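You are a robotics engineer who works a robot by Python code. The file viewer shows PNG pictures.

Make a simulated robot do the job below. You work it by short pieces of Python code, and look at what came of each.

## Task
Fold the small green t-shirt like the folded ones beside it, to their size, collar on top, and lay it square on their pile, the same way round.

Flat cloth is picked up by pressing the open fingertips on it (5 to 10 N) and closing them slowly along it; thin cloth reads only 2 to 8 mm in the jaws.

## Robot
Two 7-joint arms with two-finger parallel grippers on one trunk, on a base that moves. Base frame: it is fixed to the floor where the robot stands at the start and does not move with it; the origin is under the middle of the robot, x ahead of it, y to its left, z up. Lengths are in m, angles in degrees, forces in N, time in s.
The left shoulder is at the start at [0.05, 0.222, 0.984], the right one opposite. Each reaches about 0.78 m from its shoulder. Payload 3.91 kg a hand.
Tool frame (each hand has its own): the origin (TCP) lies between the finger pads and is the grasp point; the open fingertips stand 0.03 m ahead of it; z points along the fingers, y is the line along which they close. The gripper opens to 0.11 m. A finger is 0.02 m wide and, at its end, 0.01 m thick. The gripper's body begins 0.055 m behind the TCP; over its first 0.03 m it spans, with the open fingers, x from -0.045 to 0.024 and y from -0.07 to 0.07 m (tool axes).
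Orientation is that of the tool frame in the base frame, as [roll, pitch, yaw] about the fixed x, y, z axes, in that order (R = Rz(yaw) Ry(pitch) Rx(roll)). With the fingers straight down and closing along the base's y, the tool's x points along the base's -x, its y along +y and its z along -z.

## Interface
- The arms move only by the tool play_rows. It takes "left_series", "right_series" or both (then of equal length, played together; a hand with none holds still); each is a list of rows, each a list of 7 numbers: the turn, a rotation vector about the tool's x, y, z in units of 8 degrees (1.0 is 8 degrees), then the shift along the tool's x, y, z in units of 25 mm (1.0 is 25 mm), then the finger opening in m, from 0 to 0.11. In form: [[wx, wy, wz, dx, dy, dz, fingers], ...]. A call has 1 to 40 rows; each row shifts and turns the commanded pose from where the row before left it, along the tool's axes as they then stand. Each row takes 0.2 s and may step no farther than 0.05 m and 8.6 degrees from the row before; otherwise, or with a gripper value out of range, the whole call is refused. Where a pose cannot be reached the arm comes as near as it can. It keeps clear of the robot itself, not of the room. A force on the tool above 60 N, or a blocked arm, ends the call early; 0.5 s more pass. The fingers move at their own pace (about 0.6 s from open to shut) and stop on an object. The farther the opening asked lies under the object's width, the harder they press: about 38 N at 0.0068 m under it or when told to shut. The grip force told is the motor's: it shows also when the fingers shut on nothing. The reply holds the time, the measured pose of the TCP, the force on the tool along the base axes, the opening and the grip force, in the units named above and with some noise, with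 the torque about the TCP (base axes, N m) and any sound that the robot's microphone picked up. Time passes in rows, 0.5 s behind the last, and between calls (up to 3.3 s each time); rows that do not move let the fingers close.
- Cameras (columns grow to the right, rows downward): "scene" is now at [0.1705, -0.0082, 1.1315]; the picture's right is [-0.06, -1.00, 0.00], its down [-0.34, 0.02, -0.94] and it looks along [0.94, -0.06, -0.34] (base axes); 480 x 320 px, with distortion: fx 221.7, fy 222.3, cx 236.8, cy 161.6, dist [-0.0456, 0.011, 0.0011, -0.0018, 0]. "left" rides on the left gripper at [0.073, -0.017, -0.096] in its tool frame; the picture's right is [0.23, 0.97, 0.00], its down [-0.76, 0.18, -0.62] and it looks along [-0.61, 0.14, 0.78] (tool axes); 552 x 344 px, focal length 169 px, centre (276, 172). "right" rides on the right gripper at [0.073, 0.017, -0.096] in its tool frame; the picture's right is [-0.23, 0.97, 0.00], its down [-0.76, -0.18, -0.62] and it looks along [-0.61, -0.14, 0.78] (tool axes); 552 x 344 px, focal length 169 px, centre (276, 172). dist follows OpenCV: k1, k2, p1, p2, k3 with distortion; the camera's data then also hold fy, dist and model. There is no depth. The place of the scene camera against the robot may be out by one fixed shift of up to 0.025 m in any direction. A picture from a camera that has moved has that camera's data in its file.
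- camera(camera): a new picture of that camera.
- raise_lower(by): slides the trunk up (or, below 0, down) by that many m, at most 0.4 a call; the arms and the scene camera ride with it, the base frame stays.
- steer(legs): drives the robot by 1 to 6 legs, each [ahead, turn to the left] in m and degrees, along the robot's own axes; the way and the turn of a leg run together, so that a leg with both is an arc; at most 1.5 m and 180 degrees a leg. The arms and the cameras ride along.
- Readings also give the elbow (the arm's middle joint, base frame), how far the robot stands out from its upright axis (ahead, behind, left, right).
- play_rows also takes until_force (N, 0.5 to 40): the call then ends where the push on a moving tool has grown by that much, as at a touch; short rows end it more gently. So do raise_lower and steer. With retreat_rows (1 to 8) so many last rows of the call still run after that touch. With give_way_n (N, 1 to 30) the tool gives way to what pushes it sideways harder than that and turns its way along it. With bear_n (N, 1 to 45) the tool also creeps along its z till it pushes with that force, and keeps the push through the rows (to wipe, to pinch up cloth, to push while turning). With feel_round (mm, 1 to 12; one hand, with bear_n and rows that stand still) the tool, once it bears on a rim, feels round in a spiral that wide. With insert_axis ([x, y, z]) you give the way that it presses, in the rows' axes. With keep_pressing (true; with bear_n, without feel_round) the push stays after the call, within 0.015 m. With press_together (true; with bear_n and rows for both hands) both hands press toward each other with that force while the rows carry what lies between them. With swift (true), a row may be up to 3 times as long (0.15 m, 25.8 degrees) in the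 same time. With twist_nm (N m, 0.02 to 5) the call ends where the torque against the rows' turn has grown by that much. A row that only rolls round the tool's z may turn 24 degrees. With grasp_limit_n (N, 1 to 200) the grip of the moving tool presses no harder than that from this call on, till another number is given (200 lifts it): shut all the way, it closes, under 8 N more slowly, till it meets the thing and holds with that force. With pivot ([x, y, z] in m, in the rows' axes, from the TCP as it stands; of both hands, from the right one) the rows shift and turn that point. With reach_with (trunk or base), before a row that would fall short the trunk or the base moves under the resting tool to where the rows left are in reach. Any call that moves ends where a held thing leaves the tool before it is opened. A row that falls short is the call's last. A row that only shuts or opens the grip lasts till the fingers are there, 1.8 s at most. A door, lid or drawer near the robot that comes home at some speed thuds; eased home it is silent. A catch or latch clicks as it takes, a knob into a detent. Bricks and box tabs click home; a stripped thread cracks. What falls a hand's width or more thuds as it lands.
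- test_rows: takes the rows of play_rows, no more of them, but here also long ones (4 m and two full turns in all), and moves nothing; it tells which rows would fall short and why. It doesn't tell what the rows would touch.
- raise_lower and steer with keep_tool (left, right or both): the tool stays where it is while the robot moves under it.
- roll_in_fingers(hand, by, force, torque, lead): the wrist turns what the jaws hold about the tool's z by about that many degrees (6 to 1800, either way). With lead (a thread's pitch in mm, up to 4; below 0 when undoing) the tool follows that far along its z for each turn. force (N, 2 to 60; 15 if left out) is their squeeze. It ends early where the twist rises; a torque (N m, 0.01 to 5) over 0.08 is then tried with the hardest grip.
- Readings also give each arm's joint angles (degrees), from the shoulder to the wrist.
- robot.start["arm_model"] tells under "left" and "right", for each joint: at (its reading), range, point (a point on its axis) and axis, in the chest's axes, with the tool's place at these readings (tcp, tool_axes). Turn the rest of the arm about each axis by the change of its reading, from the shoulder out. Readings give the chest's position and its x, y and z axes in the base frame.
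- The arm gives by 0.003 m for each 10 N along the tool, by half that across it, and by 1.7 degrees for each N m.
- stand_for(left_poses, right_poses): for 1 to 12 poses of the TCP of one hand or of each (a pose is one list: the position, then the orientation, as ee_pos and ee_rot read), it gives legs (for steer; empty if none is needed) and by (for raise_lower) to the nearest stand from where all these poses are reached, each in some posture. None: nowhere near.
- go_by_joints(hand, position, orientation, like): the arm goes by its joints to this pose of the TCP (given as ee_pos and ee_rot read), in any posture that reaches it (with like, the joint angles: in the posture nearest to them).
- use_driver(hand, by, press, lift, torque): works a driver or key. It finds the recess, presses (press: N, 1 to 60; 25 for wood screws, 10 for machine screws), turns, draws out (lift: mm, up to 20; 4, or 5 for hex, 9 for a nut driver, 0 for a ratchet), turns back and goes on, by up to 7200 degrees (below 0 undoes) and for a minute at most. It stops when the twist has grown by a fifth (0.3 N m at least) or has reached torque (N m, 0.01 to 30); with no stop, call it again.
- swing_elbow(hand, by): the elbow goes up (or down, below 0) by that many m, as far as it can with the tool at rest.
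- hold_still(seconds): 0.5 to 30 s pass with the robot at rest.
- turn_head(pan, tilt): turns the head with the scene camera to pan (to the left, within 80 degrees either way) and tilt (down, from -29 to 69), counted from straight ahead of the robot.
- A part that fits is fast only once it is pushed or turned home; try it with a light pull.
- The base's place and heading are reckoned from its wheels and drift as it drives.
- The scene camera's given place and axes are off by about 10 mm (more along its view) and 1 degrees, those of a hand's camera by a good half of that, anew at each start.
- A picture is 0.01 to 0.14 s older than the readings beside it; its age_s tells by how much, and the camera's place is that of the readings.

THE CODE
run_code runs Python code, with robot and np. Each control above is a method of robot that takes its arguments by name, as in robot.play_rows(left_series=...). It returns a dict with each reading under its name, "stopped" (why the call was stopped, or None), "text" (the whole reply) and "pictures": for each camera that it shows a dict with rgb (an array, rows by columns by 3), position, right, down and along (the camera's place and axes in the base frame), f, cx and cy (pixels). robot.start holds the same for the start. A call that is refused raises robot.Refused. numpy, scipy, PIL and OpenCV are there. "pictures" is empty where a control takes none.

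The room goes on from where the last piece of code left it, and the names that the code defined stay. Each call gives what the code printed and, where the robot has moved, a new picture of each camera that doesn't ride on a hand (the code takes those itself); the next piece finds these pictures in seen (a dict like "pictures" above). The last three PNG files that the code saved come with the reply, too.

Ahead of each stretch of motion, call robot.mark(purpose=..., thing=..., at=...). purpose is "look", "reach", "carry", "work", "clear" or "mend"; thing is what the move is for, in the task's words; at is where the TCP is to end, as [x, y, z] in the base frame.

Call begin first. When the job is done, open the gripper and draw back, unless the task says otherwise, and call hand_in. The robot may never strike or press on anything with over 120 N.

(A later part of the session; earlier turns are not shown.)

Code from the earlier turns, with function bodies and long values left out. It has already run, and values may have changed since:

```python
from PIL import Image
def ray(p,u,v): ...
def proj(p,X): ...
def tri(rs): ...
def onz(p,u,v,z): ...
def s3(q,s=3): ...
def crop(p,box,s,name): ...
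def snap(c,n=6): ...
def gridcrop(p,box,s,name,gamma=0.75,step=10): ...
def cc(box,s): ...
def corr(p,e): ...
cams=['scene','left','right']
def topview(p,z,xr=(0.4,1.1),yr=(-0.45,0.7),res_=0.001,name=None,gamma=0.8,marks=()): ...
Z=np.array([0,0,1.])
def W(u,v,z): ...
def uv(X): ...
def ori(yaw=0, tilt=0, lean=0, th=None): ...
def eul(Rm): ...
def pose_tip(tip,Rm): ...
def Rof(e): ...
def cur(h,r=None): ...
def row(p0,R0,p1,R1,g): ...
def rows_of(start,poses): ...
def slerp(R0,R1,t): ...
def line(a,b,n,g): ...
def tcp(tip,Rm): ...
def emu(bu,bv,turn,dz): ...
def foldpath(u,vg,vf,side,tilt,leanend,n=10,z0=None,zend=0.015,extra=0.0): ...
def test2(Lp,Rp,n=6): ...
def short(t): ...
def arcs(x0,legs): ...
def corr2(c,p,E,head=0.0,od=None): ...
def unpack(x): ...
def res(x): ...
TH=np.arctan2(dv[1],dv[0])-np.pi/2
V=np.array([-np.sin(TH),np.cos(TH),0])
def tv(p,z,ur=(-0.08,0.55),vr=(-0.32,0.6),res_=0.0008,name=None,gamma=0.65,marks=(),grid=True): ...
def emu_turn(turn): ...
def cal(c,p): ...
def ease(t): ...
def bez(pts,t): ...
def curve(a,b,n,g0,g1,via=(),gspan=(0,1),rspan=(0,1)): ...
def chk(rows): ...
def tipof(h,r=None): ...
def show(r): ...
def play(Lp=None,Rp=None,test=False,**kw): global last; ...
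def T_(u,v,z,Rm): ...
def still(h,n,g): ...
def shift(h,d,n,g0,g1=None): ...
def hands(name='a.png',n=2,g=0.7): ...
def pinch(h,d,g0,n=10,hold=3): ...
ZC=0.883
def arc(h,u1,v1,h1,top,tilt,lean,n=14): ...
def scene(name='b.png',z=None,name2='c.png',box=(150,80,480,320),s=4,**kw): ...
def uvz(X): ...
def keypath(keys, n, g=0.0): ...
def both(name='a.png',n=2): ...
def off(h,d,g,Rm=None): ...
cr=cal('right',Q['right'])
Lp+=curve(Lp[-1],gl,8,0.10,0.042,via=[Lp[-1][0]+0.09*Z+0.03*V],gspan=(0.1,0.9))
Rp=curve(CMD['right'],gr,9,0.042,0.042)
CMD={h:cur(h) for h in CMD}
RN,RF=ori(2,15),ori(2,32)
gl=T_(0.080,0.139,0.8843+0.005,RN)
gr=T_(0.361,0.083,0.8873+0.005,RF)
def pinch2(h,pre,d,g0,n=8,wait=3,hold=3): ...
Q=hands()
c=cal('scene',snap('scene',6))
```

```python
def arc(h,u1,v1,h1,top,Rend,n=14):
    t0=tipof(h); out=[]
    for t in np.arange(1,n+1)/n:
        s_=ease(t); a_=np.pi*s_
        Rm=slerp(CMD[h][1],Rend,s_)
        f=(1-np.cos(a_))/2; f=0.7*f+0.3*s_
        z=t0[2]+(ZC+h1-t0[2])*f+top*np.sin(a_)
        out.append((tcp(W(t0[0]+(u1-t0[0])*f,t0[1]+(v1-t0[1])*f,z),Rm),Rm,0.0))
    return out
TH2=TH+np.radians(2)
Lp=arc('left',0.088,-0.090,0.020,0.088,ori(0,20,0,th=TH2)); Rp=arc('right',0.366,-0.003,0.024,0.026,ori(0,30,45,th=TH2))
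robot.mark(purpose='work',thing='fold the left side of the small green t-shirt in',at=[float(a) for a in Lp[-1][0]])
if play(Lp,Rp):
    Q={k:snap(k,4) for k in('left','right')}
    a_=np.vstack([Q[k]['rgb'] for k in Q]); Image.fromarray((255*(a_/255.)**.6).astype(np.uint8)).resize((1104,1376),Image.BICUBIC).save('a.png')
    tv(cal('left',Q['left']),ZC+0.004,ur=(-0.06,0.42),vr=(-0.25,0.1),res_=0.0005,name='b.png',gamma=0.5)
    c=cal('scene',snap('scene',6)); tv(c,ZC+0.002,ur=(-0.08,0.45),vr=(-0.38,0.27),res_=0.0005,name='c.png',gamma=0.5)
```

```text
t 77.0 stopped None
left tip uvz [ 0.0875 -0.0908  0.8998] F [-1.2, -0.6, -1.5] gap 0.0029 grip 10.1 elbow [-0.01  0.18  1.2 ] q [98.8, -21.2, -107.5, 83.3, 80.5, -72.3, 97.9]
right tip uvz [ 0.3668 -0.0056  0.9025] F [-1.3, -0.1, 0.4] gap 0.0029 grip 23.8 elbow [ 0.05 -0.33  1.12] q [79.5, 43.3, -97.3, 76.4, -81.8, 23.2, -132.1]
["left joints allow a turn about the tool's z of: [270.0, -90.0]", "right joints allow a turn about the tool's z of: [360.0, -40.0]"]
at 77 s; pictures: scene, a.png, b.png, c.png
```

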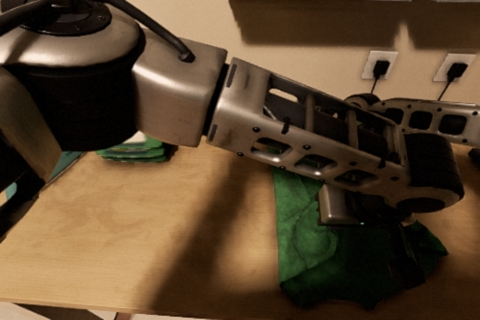

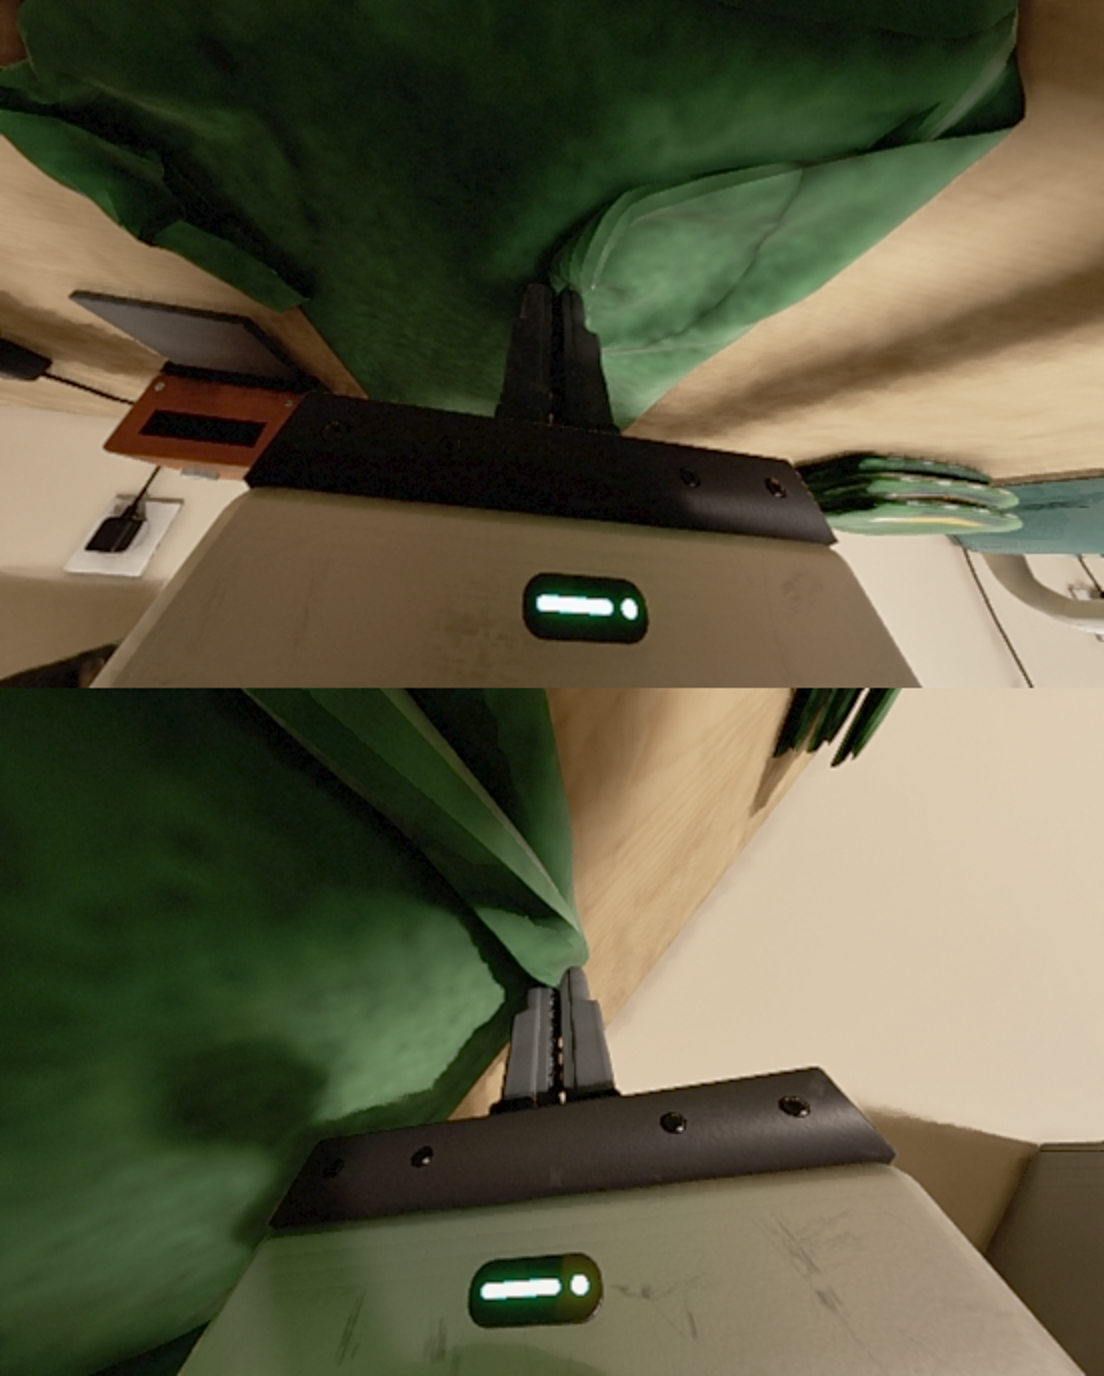

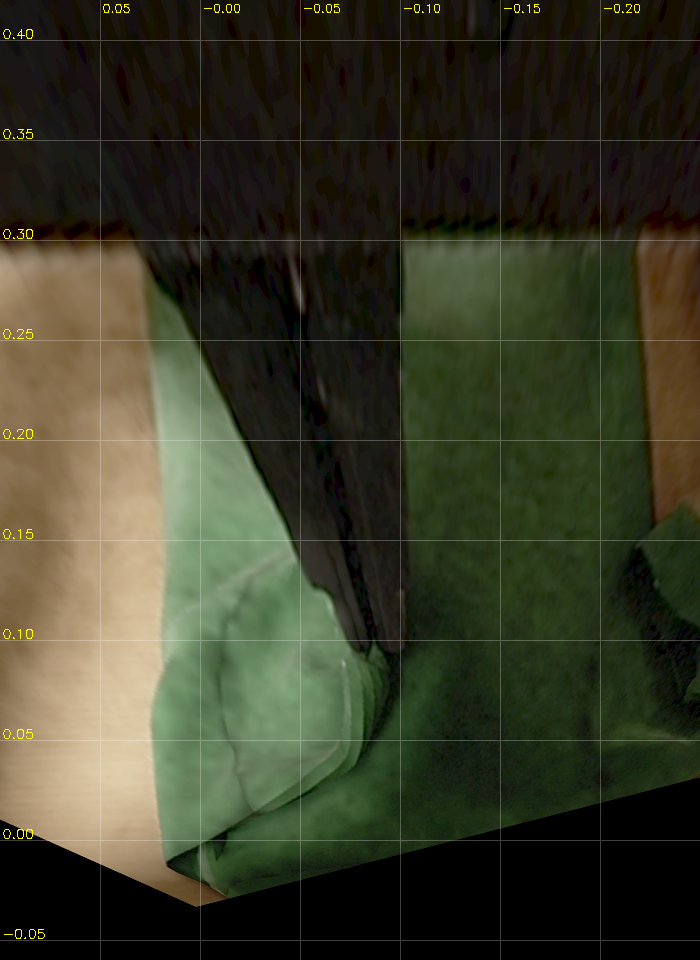

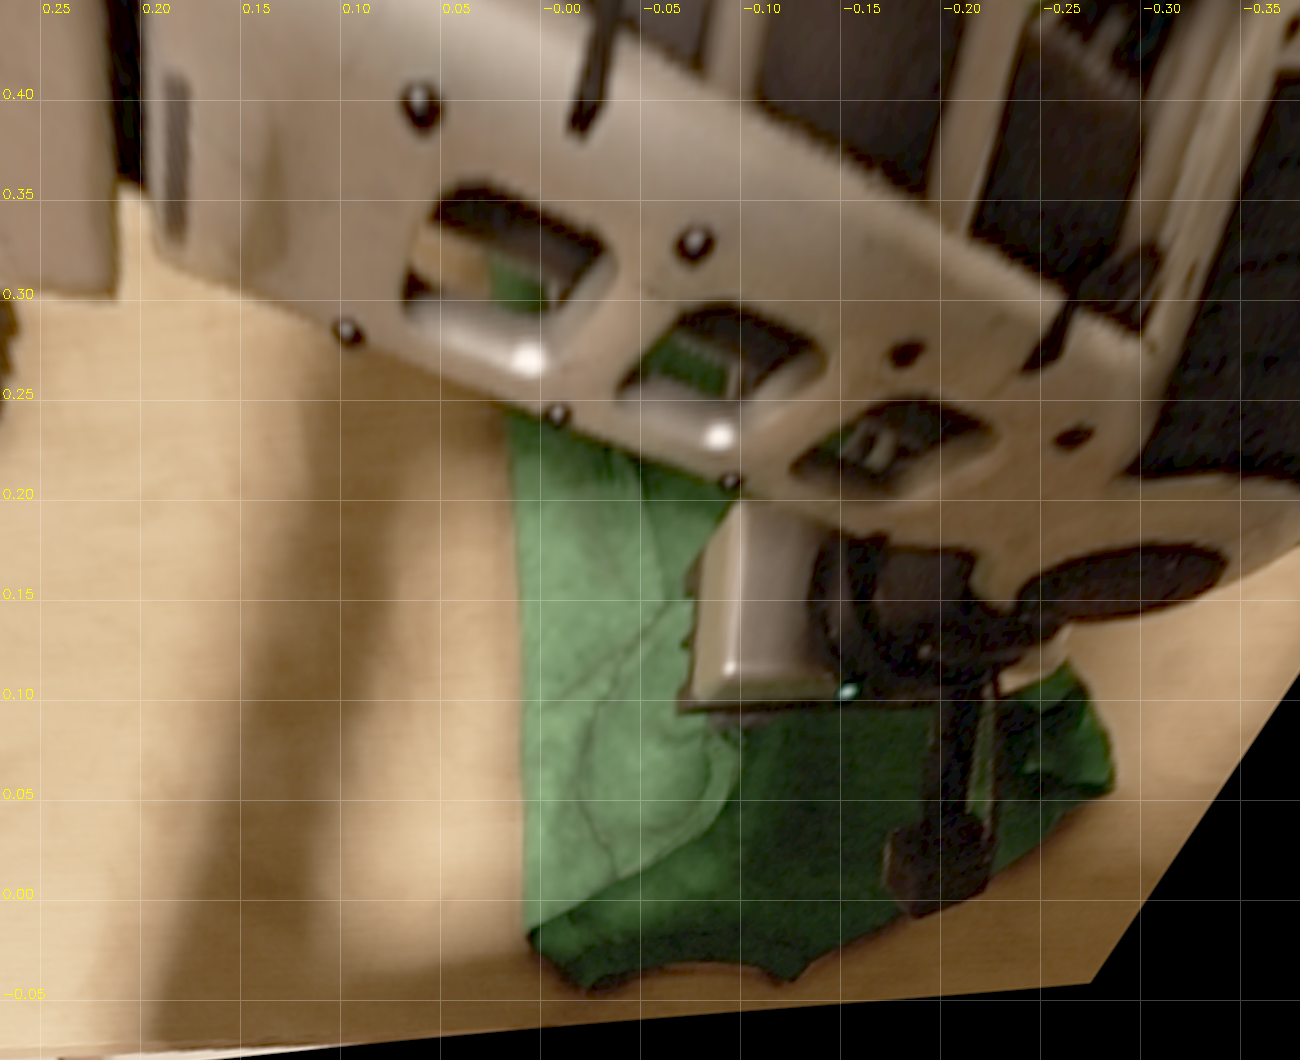

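```python
CMD={h:cur(h) for h in CMD}
def K_(u,v,h,tilt,lean,g,yaw=0):
    Rm=ori(yaw,tilt,lean,th=TH2); return (tcp(W(u,v,ZC+h),Rm),Rm,g)
Rp=[K_(0.367,-0.007,0.021,30,39,0.012),K_(0.367,-0.011,0.021,30,32,0.022),K_(0.367,-0.022,0.020,30,25,0.022),K_(0.367,-0.038,0.018,30,18,0.022),K_(0.368,-0.056,0.017,30,11,0.022),K_(0.368,-0.072,0.019,30,6,0.022),K_(0.364,-0.086,0.036,30,3,0.022)]
Lp=[K_(0.088,-0.091,0.017,20,0,0.012),K_(0.088,-0.092,0.017,20,-2,0.024),K_(0.088,-0.098,0.017,20,-4,0.03),K_(0.088,-0.108,0.018,20,-7,0.03),K_(0.088,-0.118,0.02,20,-10,0.03),K_(0.088,-0.126,0.028,20,-12,0.03),K_(0.09,-0.124,0.05,20,-12,0.03)]
gr=K_(0.06,-0.27,0.10,15,0,0)[:2]; gl=K_(0.24,0.0,0.13,28,-10,0)[:2]
Rp+=curve(Rp[-1],gr,13,0.022,0.04,via=[tcp(W(0.33,-0.22,ZC+0.17),gr[1]),tcp(W(0.18,-0.33,ZC+0.17),gr[1])])
Lp+=curve(Lp[-1],gl,13,0.03,0.034,via=[tcp(W(0.09,-0.06,ZC+0.13),gl[1]),tcp(W(0.14,0.0,ZC+0.13),gl[1])])
robot.mark(purpose='clear',thing='left side of the small green t-shirt',at=[float(a) for a in gl[0]])
if play(Lp,Rp):
    Q={k:snap(k,4) for k in('left','right')}
    a_=np.vstack([Q[k]['rgb'] for k in Q]); Image.fromarray((255*(a_/255.)**.6).astype(np.uint8)).resize((1104,1376),Image.BICUBIC).save('a.png')
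    Image.fromarray(np.hstack([tv(cal(k,Q[k]),ZC+0.004,ur=(-0.06,0.45),vr=(-0.33,0.1),res_=0.0005,gamma=0.5) for k in Q])).save('b.png')
    c=cal('scene',snap('scene',6)); tv(c,ZC+0.002,ur=(-0.08,0.45),vr=(-0.38,0.27),res_=0.0005,name='c.png',gamma=0.5)
```

```text
t 81.6 stopped None
left tip uvz [0.2403 0.0013 1.0129] F [-1.4, 0.0, -0.3] gap 0.0331 grip 0.1 elbow [-0.01  0.28  1.23] q [103.3, -1.3, -99.1, 76.4, 81.4, -65.3, 75.1]
right tip uvz [ 0.0608 -0.2711  0.982 ] F [-0.6, -0.8, -0.6] gap 0.0389 grip 0.2 elbow [-0.18 -0.48  1.13] q [123.4, 103.7, -111.0, 141.9, -96.6, 93.0, -131.4]
["left joints allow a turn about the tool's z of: [240.0, -100.0]", "right joints allow a turn about the tool's z of: [300.0, -40.0]"]
at 82 s; pictures: scene, a.png, b.png, c.png
```

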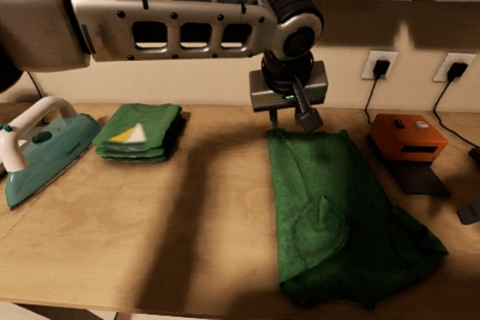

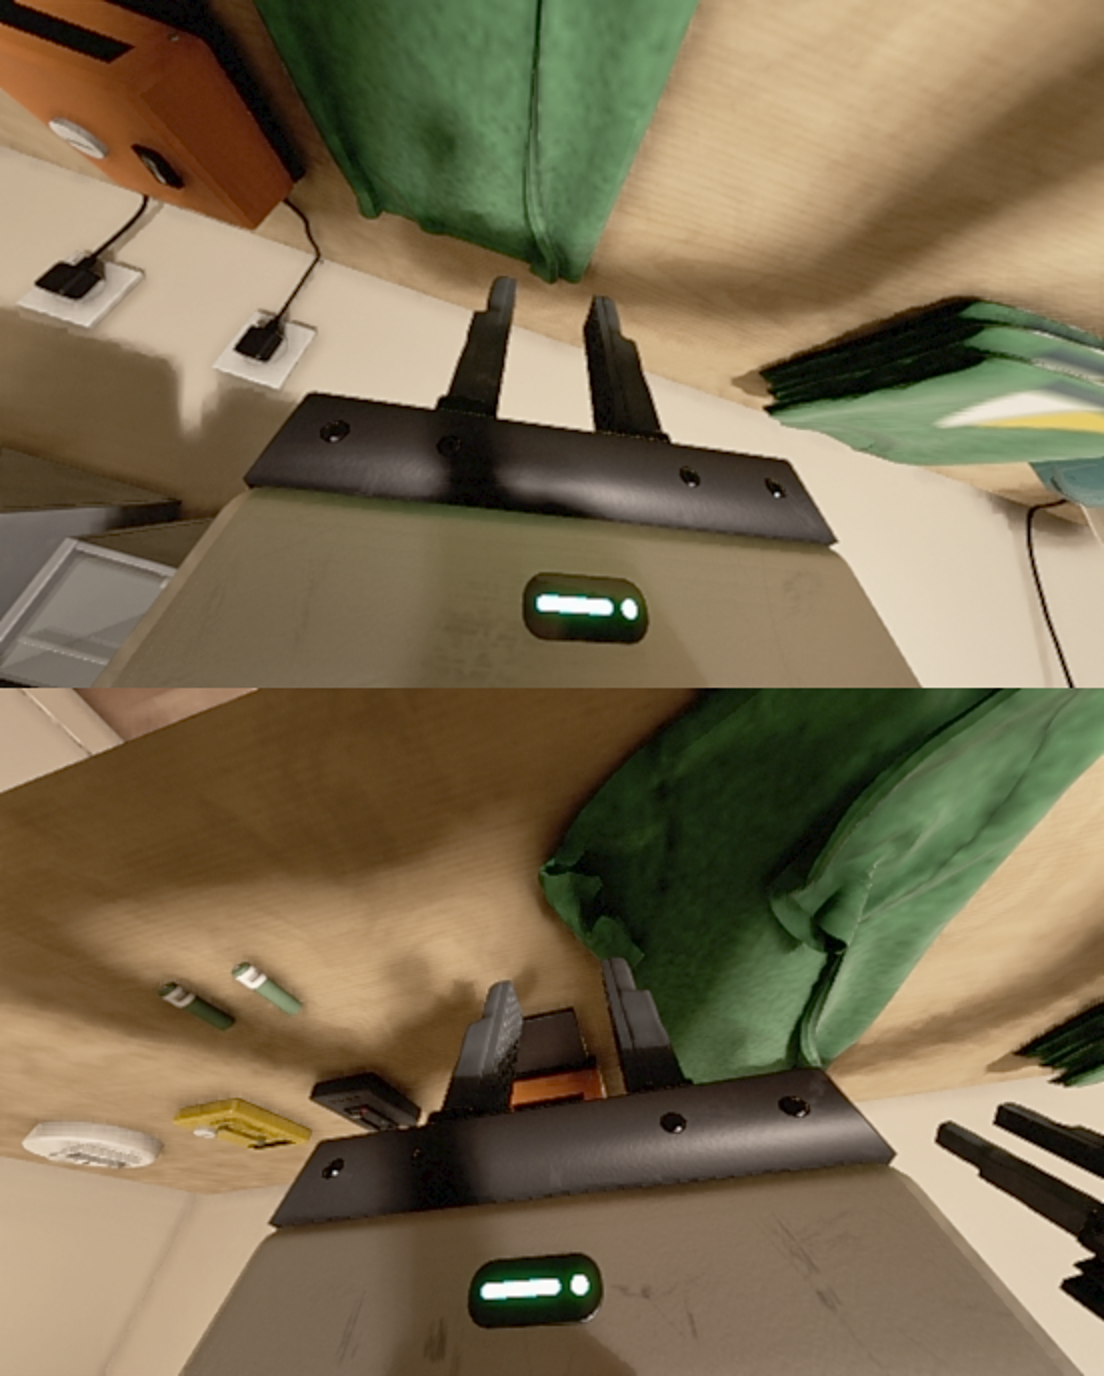

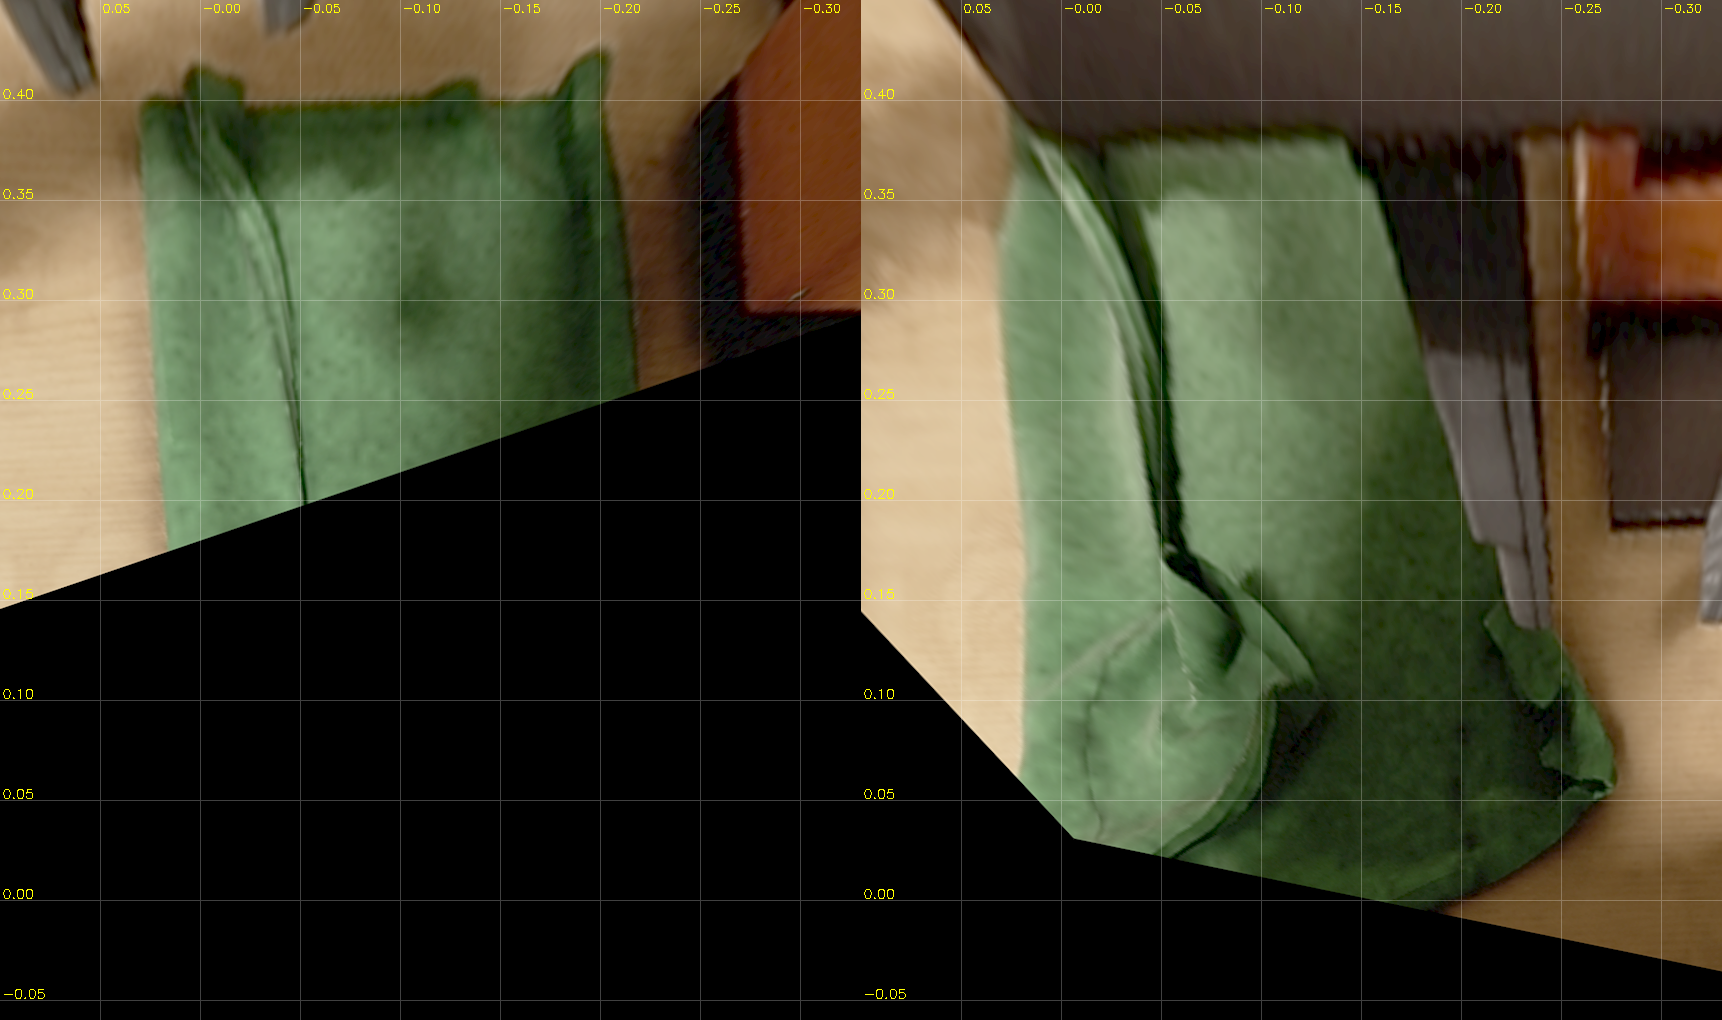

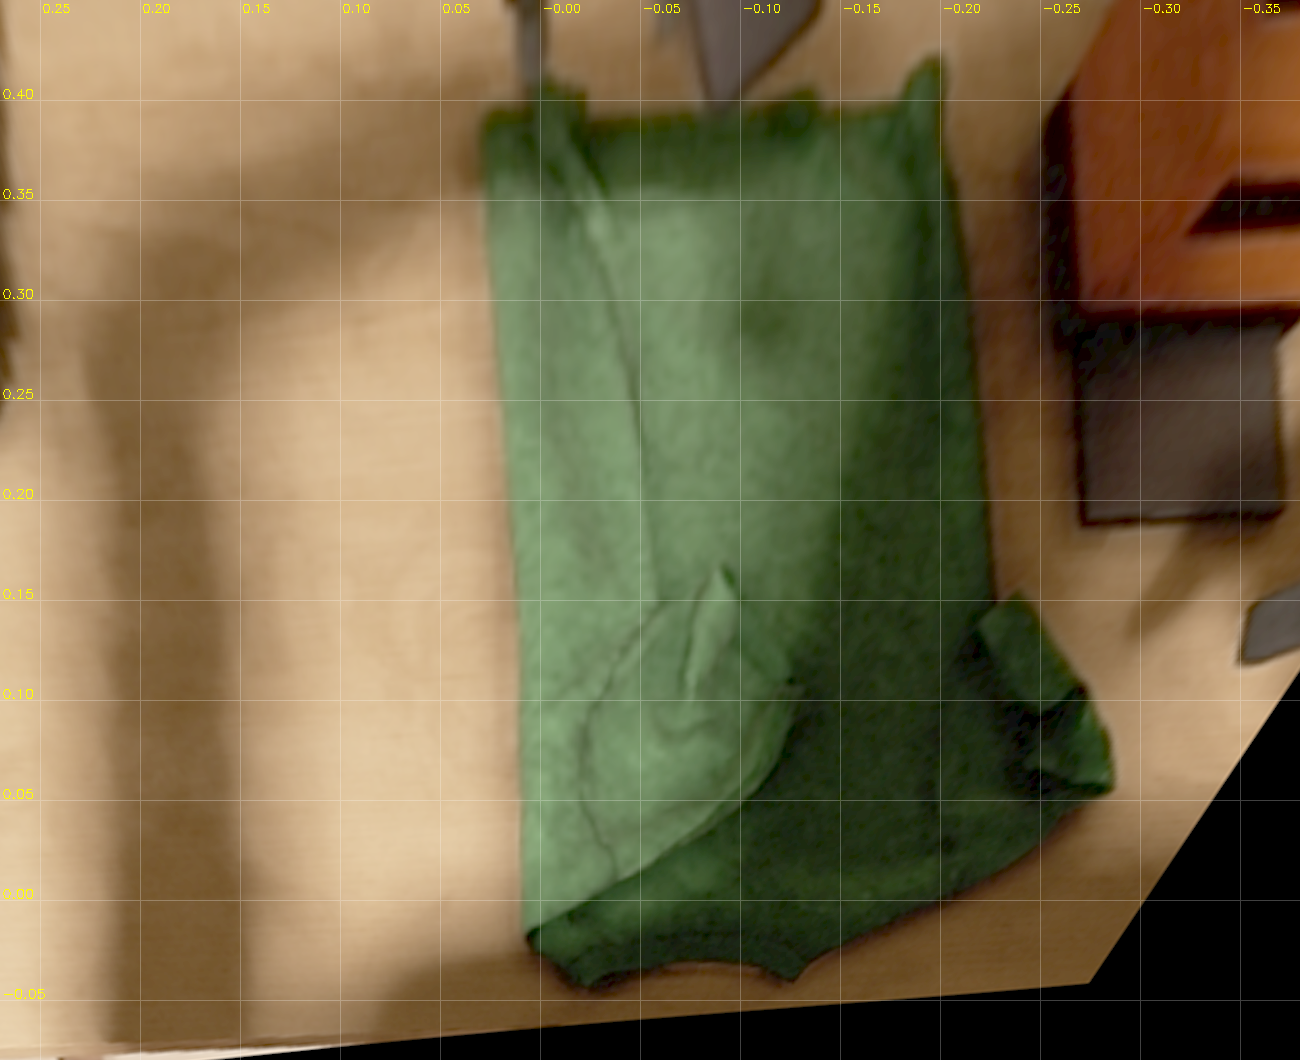

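```python
Q={k:snap(k,6) for k in cams}
gridcrop(Q['left'],(0,0,220,140),7,'a.png',gamma=0.55)
gridcrop(Q['scene'],(320,100,470,210),10,'b.png',gamma=0.55)
gridcrop(Q['right'],(240,60,400,210),8,'c.png',gamma=0.5)
```

```text
at 82 s; pictures: a.png, b.png, c.png
```

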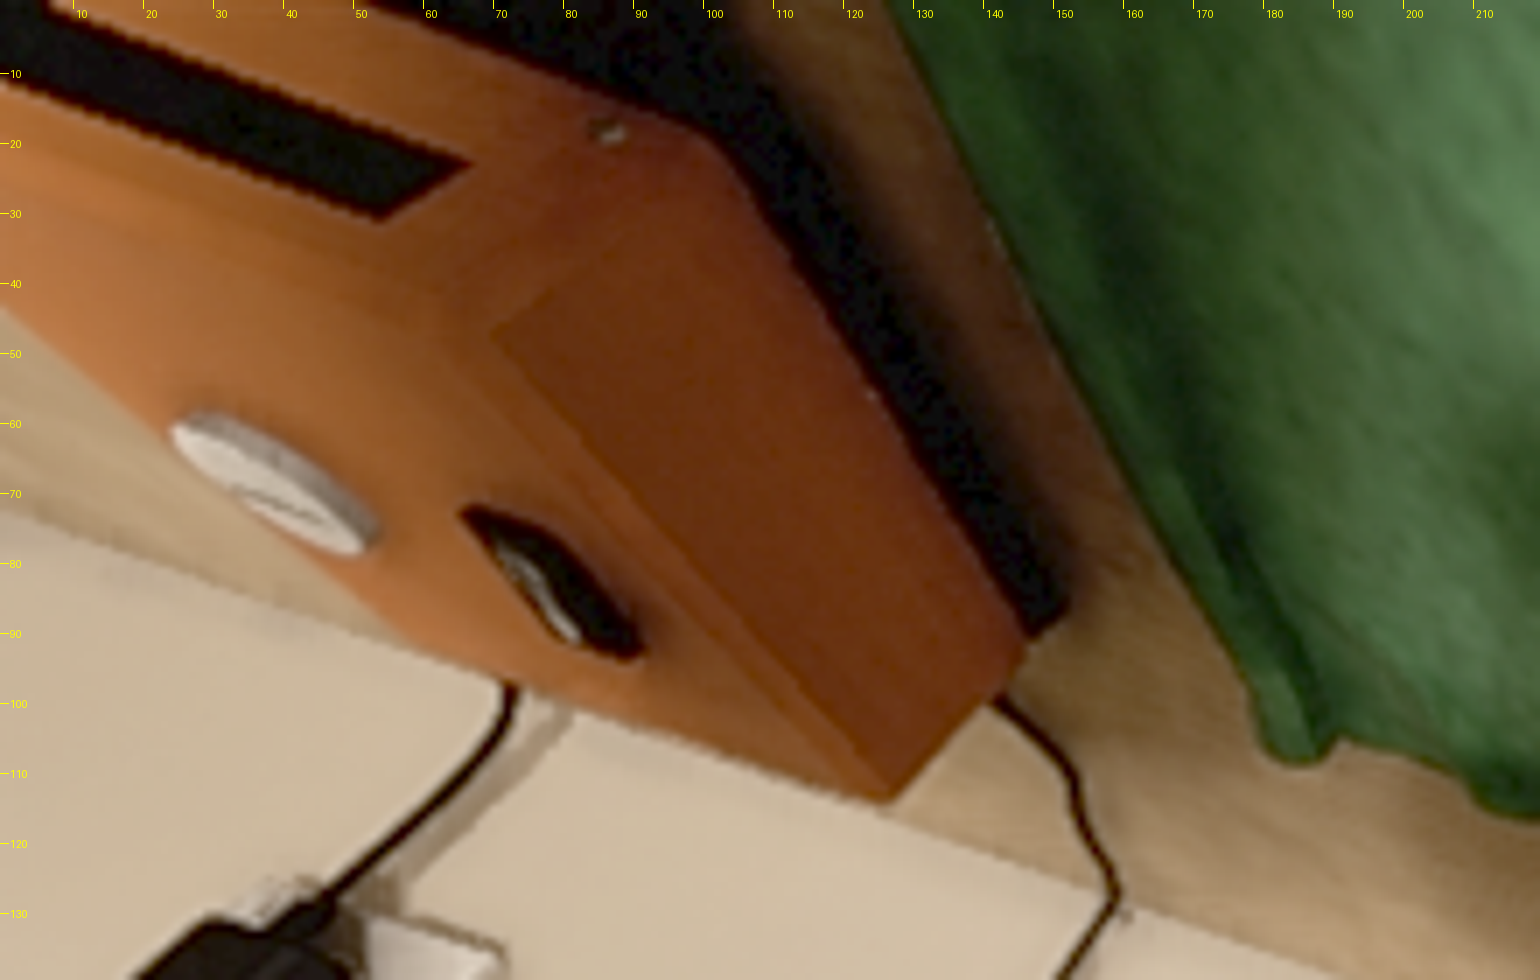

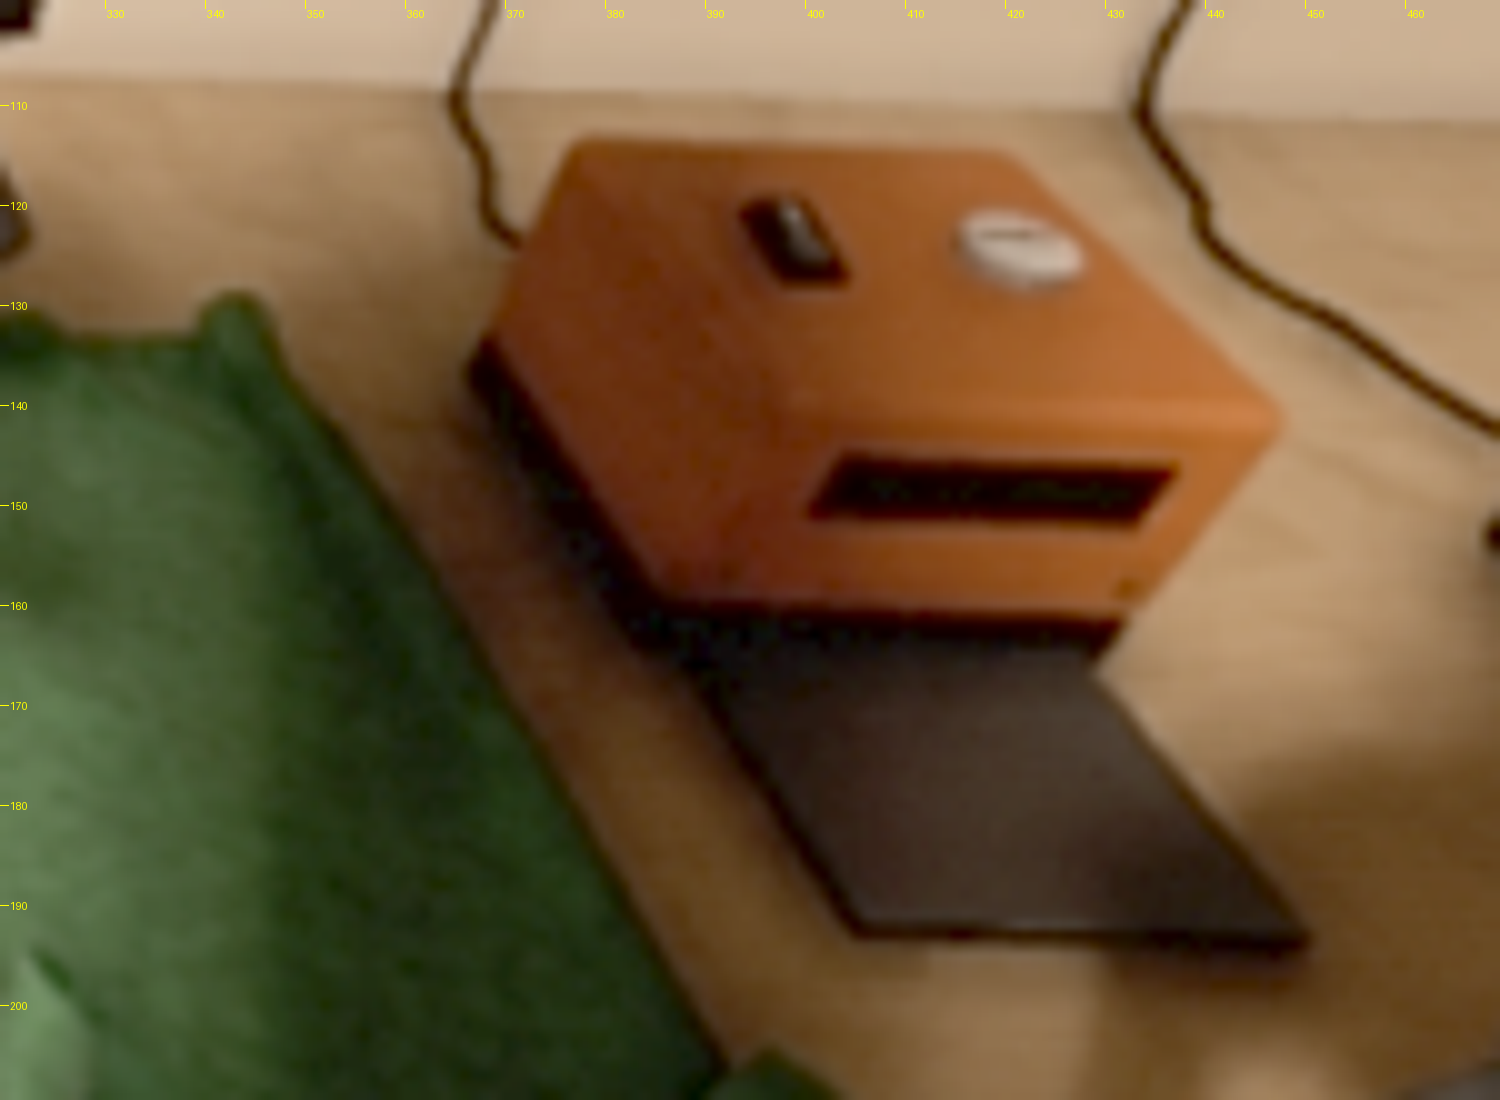

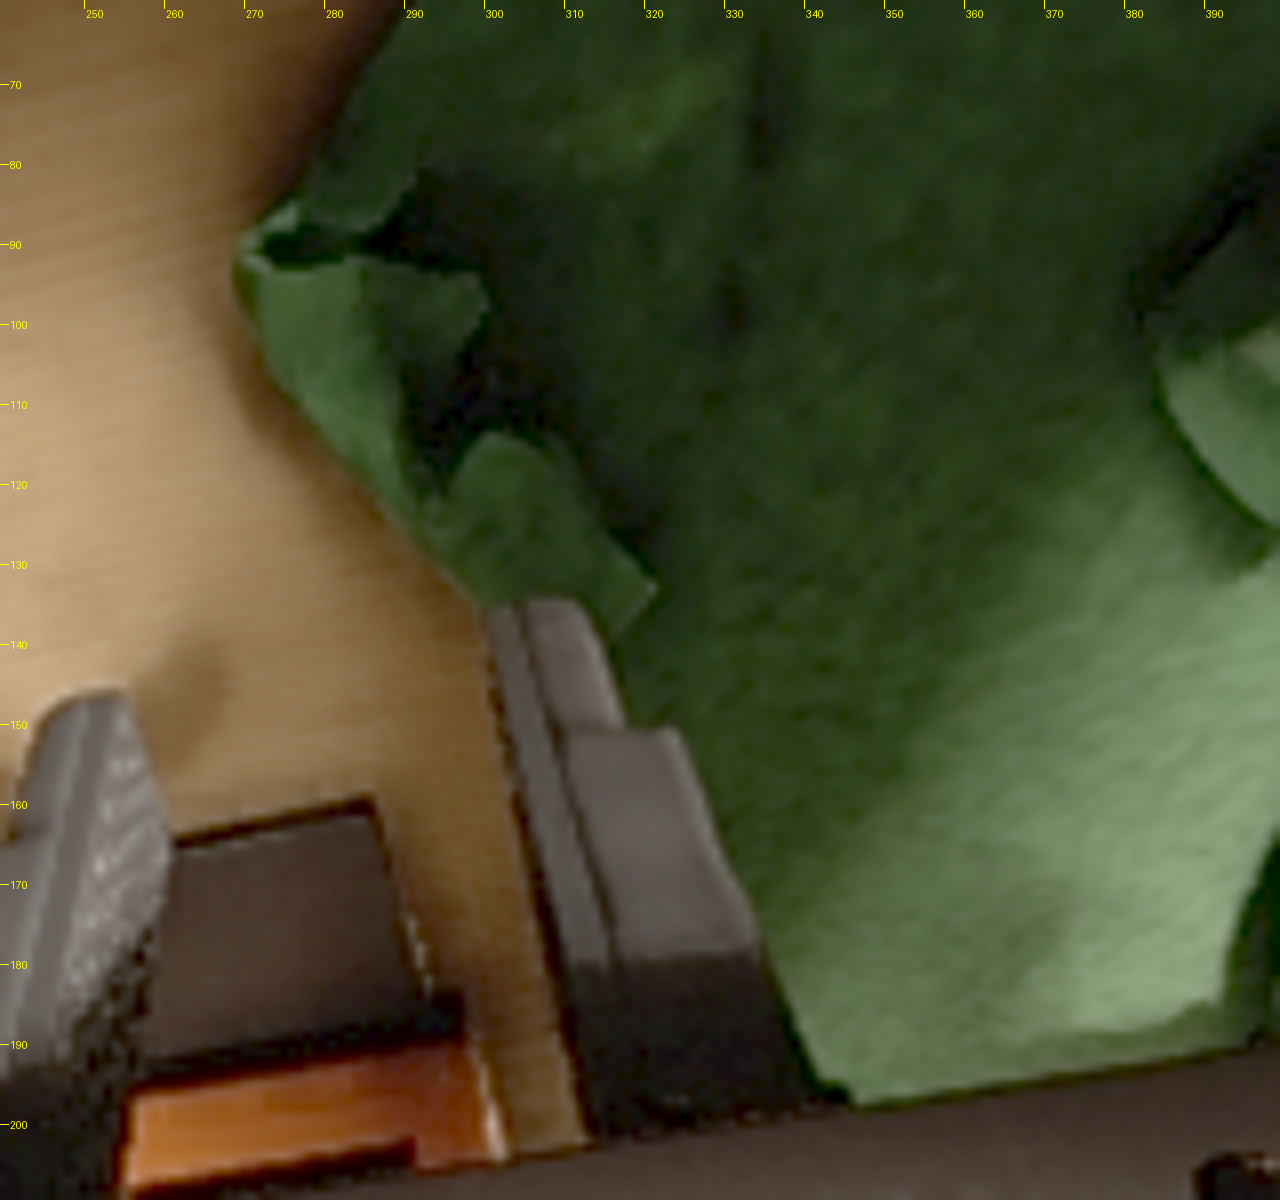

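```python
Cq={k:cal(k,Q[k]) for k in cams}
L=cc((0,0),7);S=cc((320,100),10);R=cc((240,60),8)
for nm,a_,b_ in (('top back left',(890,803),(580,138)),('orange back low',(1030,645),(490,335)),('front low',(710,130),(662,600)),('slot',(382,222),(845,455)),('hem crumple',(1298,768),(235,290)),('knob',(270,490),(1020,245))):
    X,e=tri([ray(Cq['left'],*L(*a_)),ray(Cq['scene'],*S(*b_))]); print(nm,uvz(X),e)
gridcrop(Q['scene'],(380,190,460,280),12,'a.png',gamma=0.45)
for turn in (-28,-33,-38):
    T=emu_turn(turn)
    lp=[K_(0.365,-0.19,0.005,32,-10,0.03)]+[K_(0.365,-0.19+0.065*t,0.005+0.03*np.sin(np.pi*t*0.85),31,-10-35*t,0.0) for t in np.linspace(0.2,1,5)]+[K_(0.365,-0.05,0.03,30,-5,0.0)]
    rp=[K_(0.08,-0.265,0.002,15,0,0.03)]+[K_(0.08,-0.265+0.19*t,0.005+0.09*np.sin(np.pi*t*0.95),18,0,0.0) for t in np.linspace(0.2,1,5)]+[K_(0.08,-0.04,0.03,20,0,0.0)]
    a0=T([(*CMD['left'],0.03)])[0]; b0=T([(*CMD['right'],0.03)])[0]
    Lp=line(CMD['left'],a0[:2],8,0.03)+line(a0[:2],T(lp)[0][:2],5,0.03)+T(lp); Rp=line(CMD['right'],b0[:2],8,0.03)+line(b0[:2],T(rp)[0][:2],5,0.03)+T(rp)
    print(turn,short(robot.test_rows(left_series=rows_of(CMD['left'],Lp),right_series=rows_of(CMD['right'],Rp))['text']))
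```

```text
top back left [ 0.408 -0.264  0.951] [0.0014, 0.0014]
orange back low [ 0.409 -0.265  0.888] [0.0029, 0.0029]
front low [ 0.287 -0.265  0.892] [0.0009, 0.0009]
slot [ 0.288 -0.287  0.939] [0.0013, 0.0013]
hem crumple [ 0.438 -0.203  0.877] [0.0012, 0.0012]
knob [ 0.347 -0.344  0.962] [0.0013, 0.0013]
-28 every row is in reach
-33 every row is in reach
-38 every row is in reach
at 82 s; pictures: scene, a.png
```

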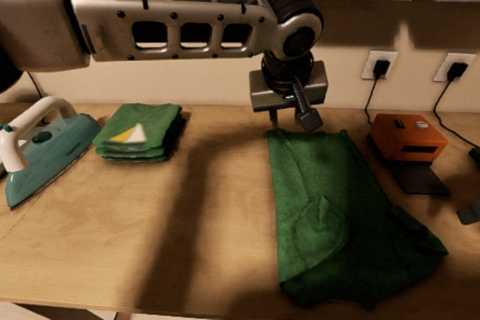

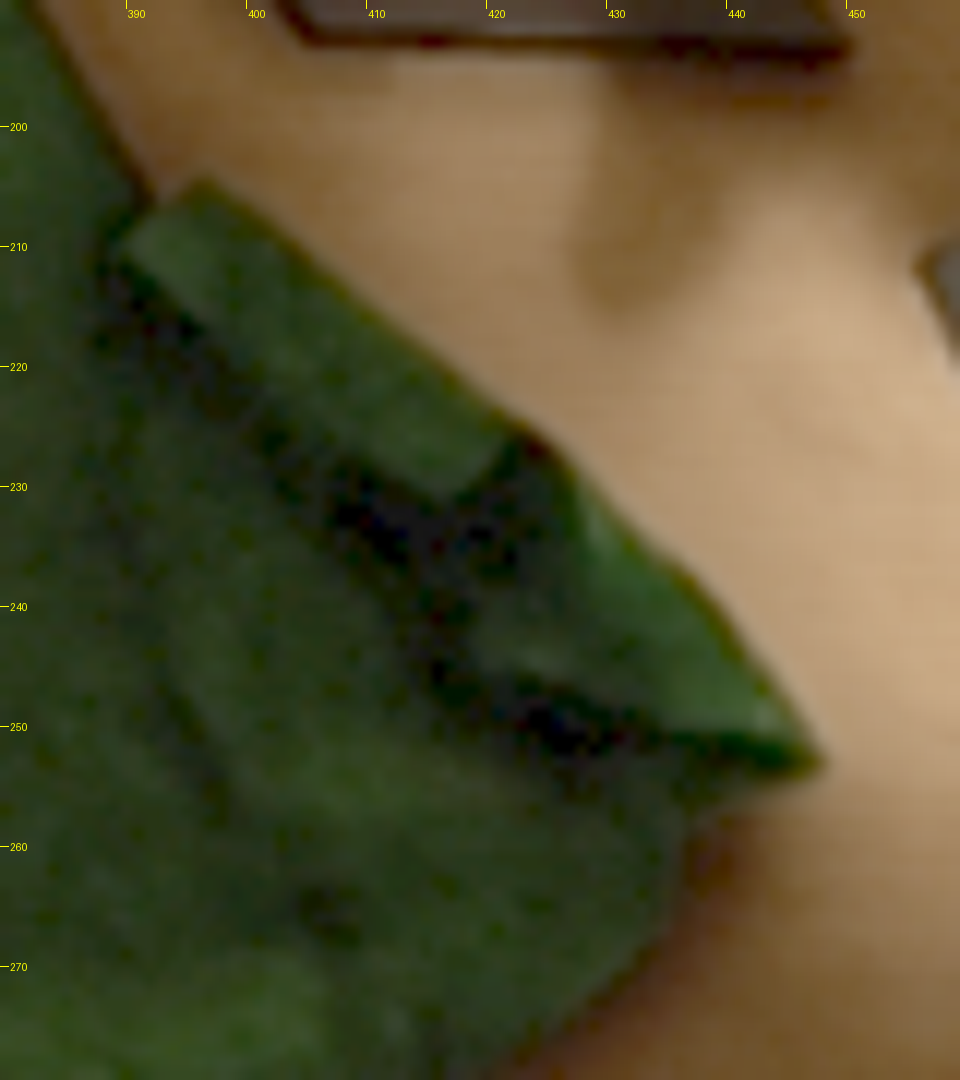

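```python
robot.mark(purpose='reach',thing='right sleeve and hem corner of the small green t-shirt',at=[float(a) for a in K_(0.35,-0.185,0.06,32,-10,0)[0]])
last=robot.steer(legs=[[0.0,-40.0]],keep_tool='both'); show(last); print(last['robot x, y, heading'])
CMD={h:cur(h) for h in CMD}
gl=K_(0.345,-0.175,0.055,32,-10,0)[:2]; gr=K_(0.068,-0.255,0.05,15,0,0)[:2]
if not last['stopped'] and play(curve(CMD['left'],gl,8,0.033,0.033,via=[gl[0]+0.06*Z+0.03*V]),curve(CMD['right'],gr,8,0.039,0.039)):
    Q=hands(n=5,g=0.55)
    Image.fromarray(np.hstack([tv(cal('left',Q['left']),ZC+0.002,ur=(0.22,0.47),vr=(-0.30,0.05),res_=0.0004,gamma=0.5)[:620],tv(cal('right',Q['right']),ZC+0.002,ur=(-0.03,0.22),vr=(-0.33,0.02),res_=0.0004,gamma=0.5)[:620]])).save('b.png')
    c=cal('scene',snap('scene',6)); tv(c,ZC+0.002,ur=(-0.08,0.45),vr=(-0.38,0.27),res_=0.0005,name='c.png',gamma=0.5)
```

```text
t 87.9 stopped None
left tip uvz [0.24   0.0128 1.0127] F [-1.3, -0.8, -0.5] gap 0.0331 grip 0.1 elbow [0.1  0.33 1.23] q [114.4, 55.5, -110.7, 119.4, 72.4, -75.4, 98.9]
right tip uvz [ 0.0665 -0.2634  0.9819] F [0.0, 1.2, 0.2] gap 0.0389 grip 0.0 elbow [-0.21 -0.45  1.25] q [110.6, 34.5, -108.8, 108.8, -86.1, 67.0, -137.0]
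[0.2413, -0.0279, -18.9]
t 89.9 stopped None
left tip uvz [ 0.3453 -0.1755  0.9378] F [-1.9, 0.9, -1.0] gap 0.0331 grip 0.0 elbow [0.13 0.12 1.19] q [95.9, 15.5, -109.9, 65.2, 70.6, -62.1, 90.9]
right tip uvz [ 0.0682 -0.255   0.9324] F [1.2, 0.4, 1.2] gap 0.0389 grip 0.1 elbow [-0.19 -0.44  1.23] q [105.4, 32.2, -112.1, 109.0, -93.1, 62.4, -131.7]
["left joints allow a turn about the tool's z of: [260.0, -80.0]", "right joints allow a turn about the tool's z of: [300.0, -40.0]"]
at 90 s; pictures: scene, a.png, b.png, c.png
```

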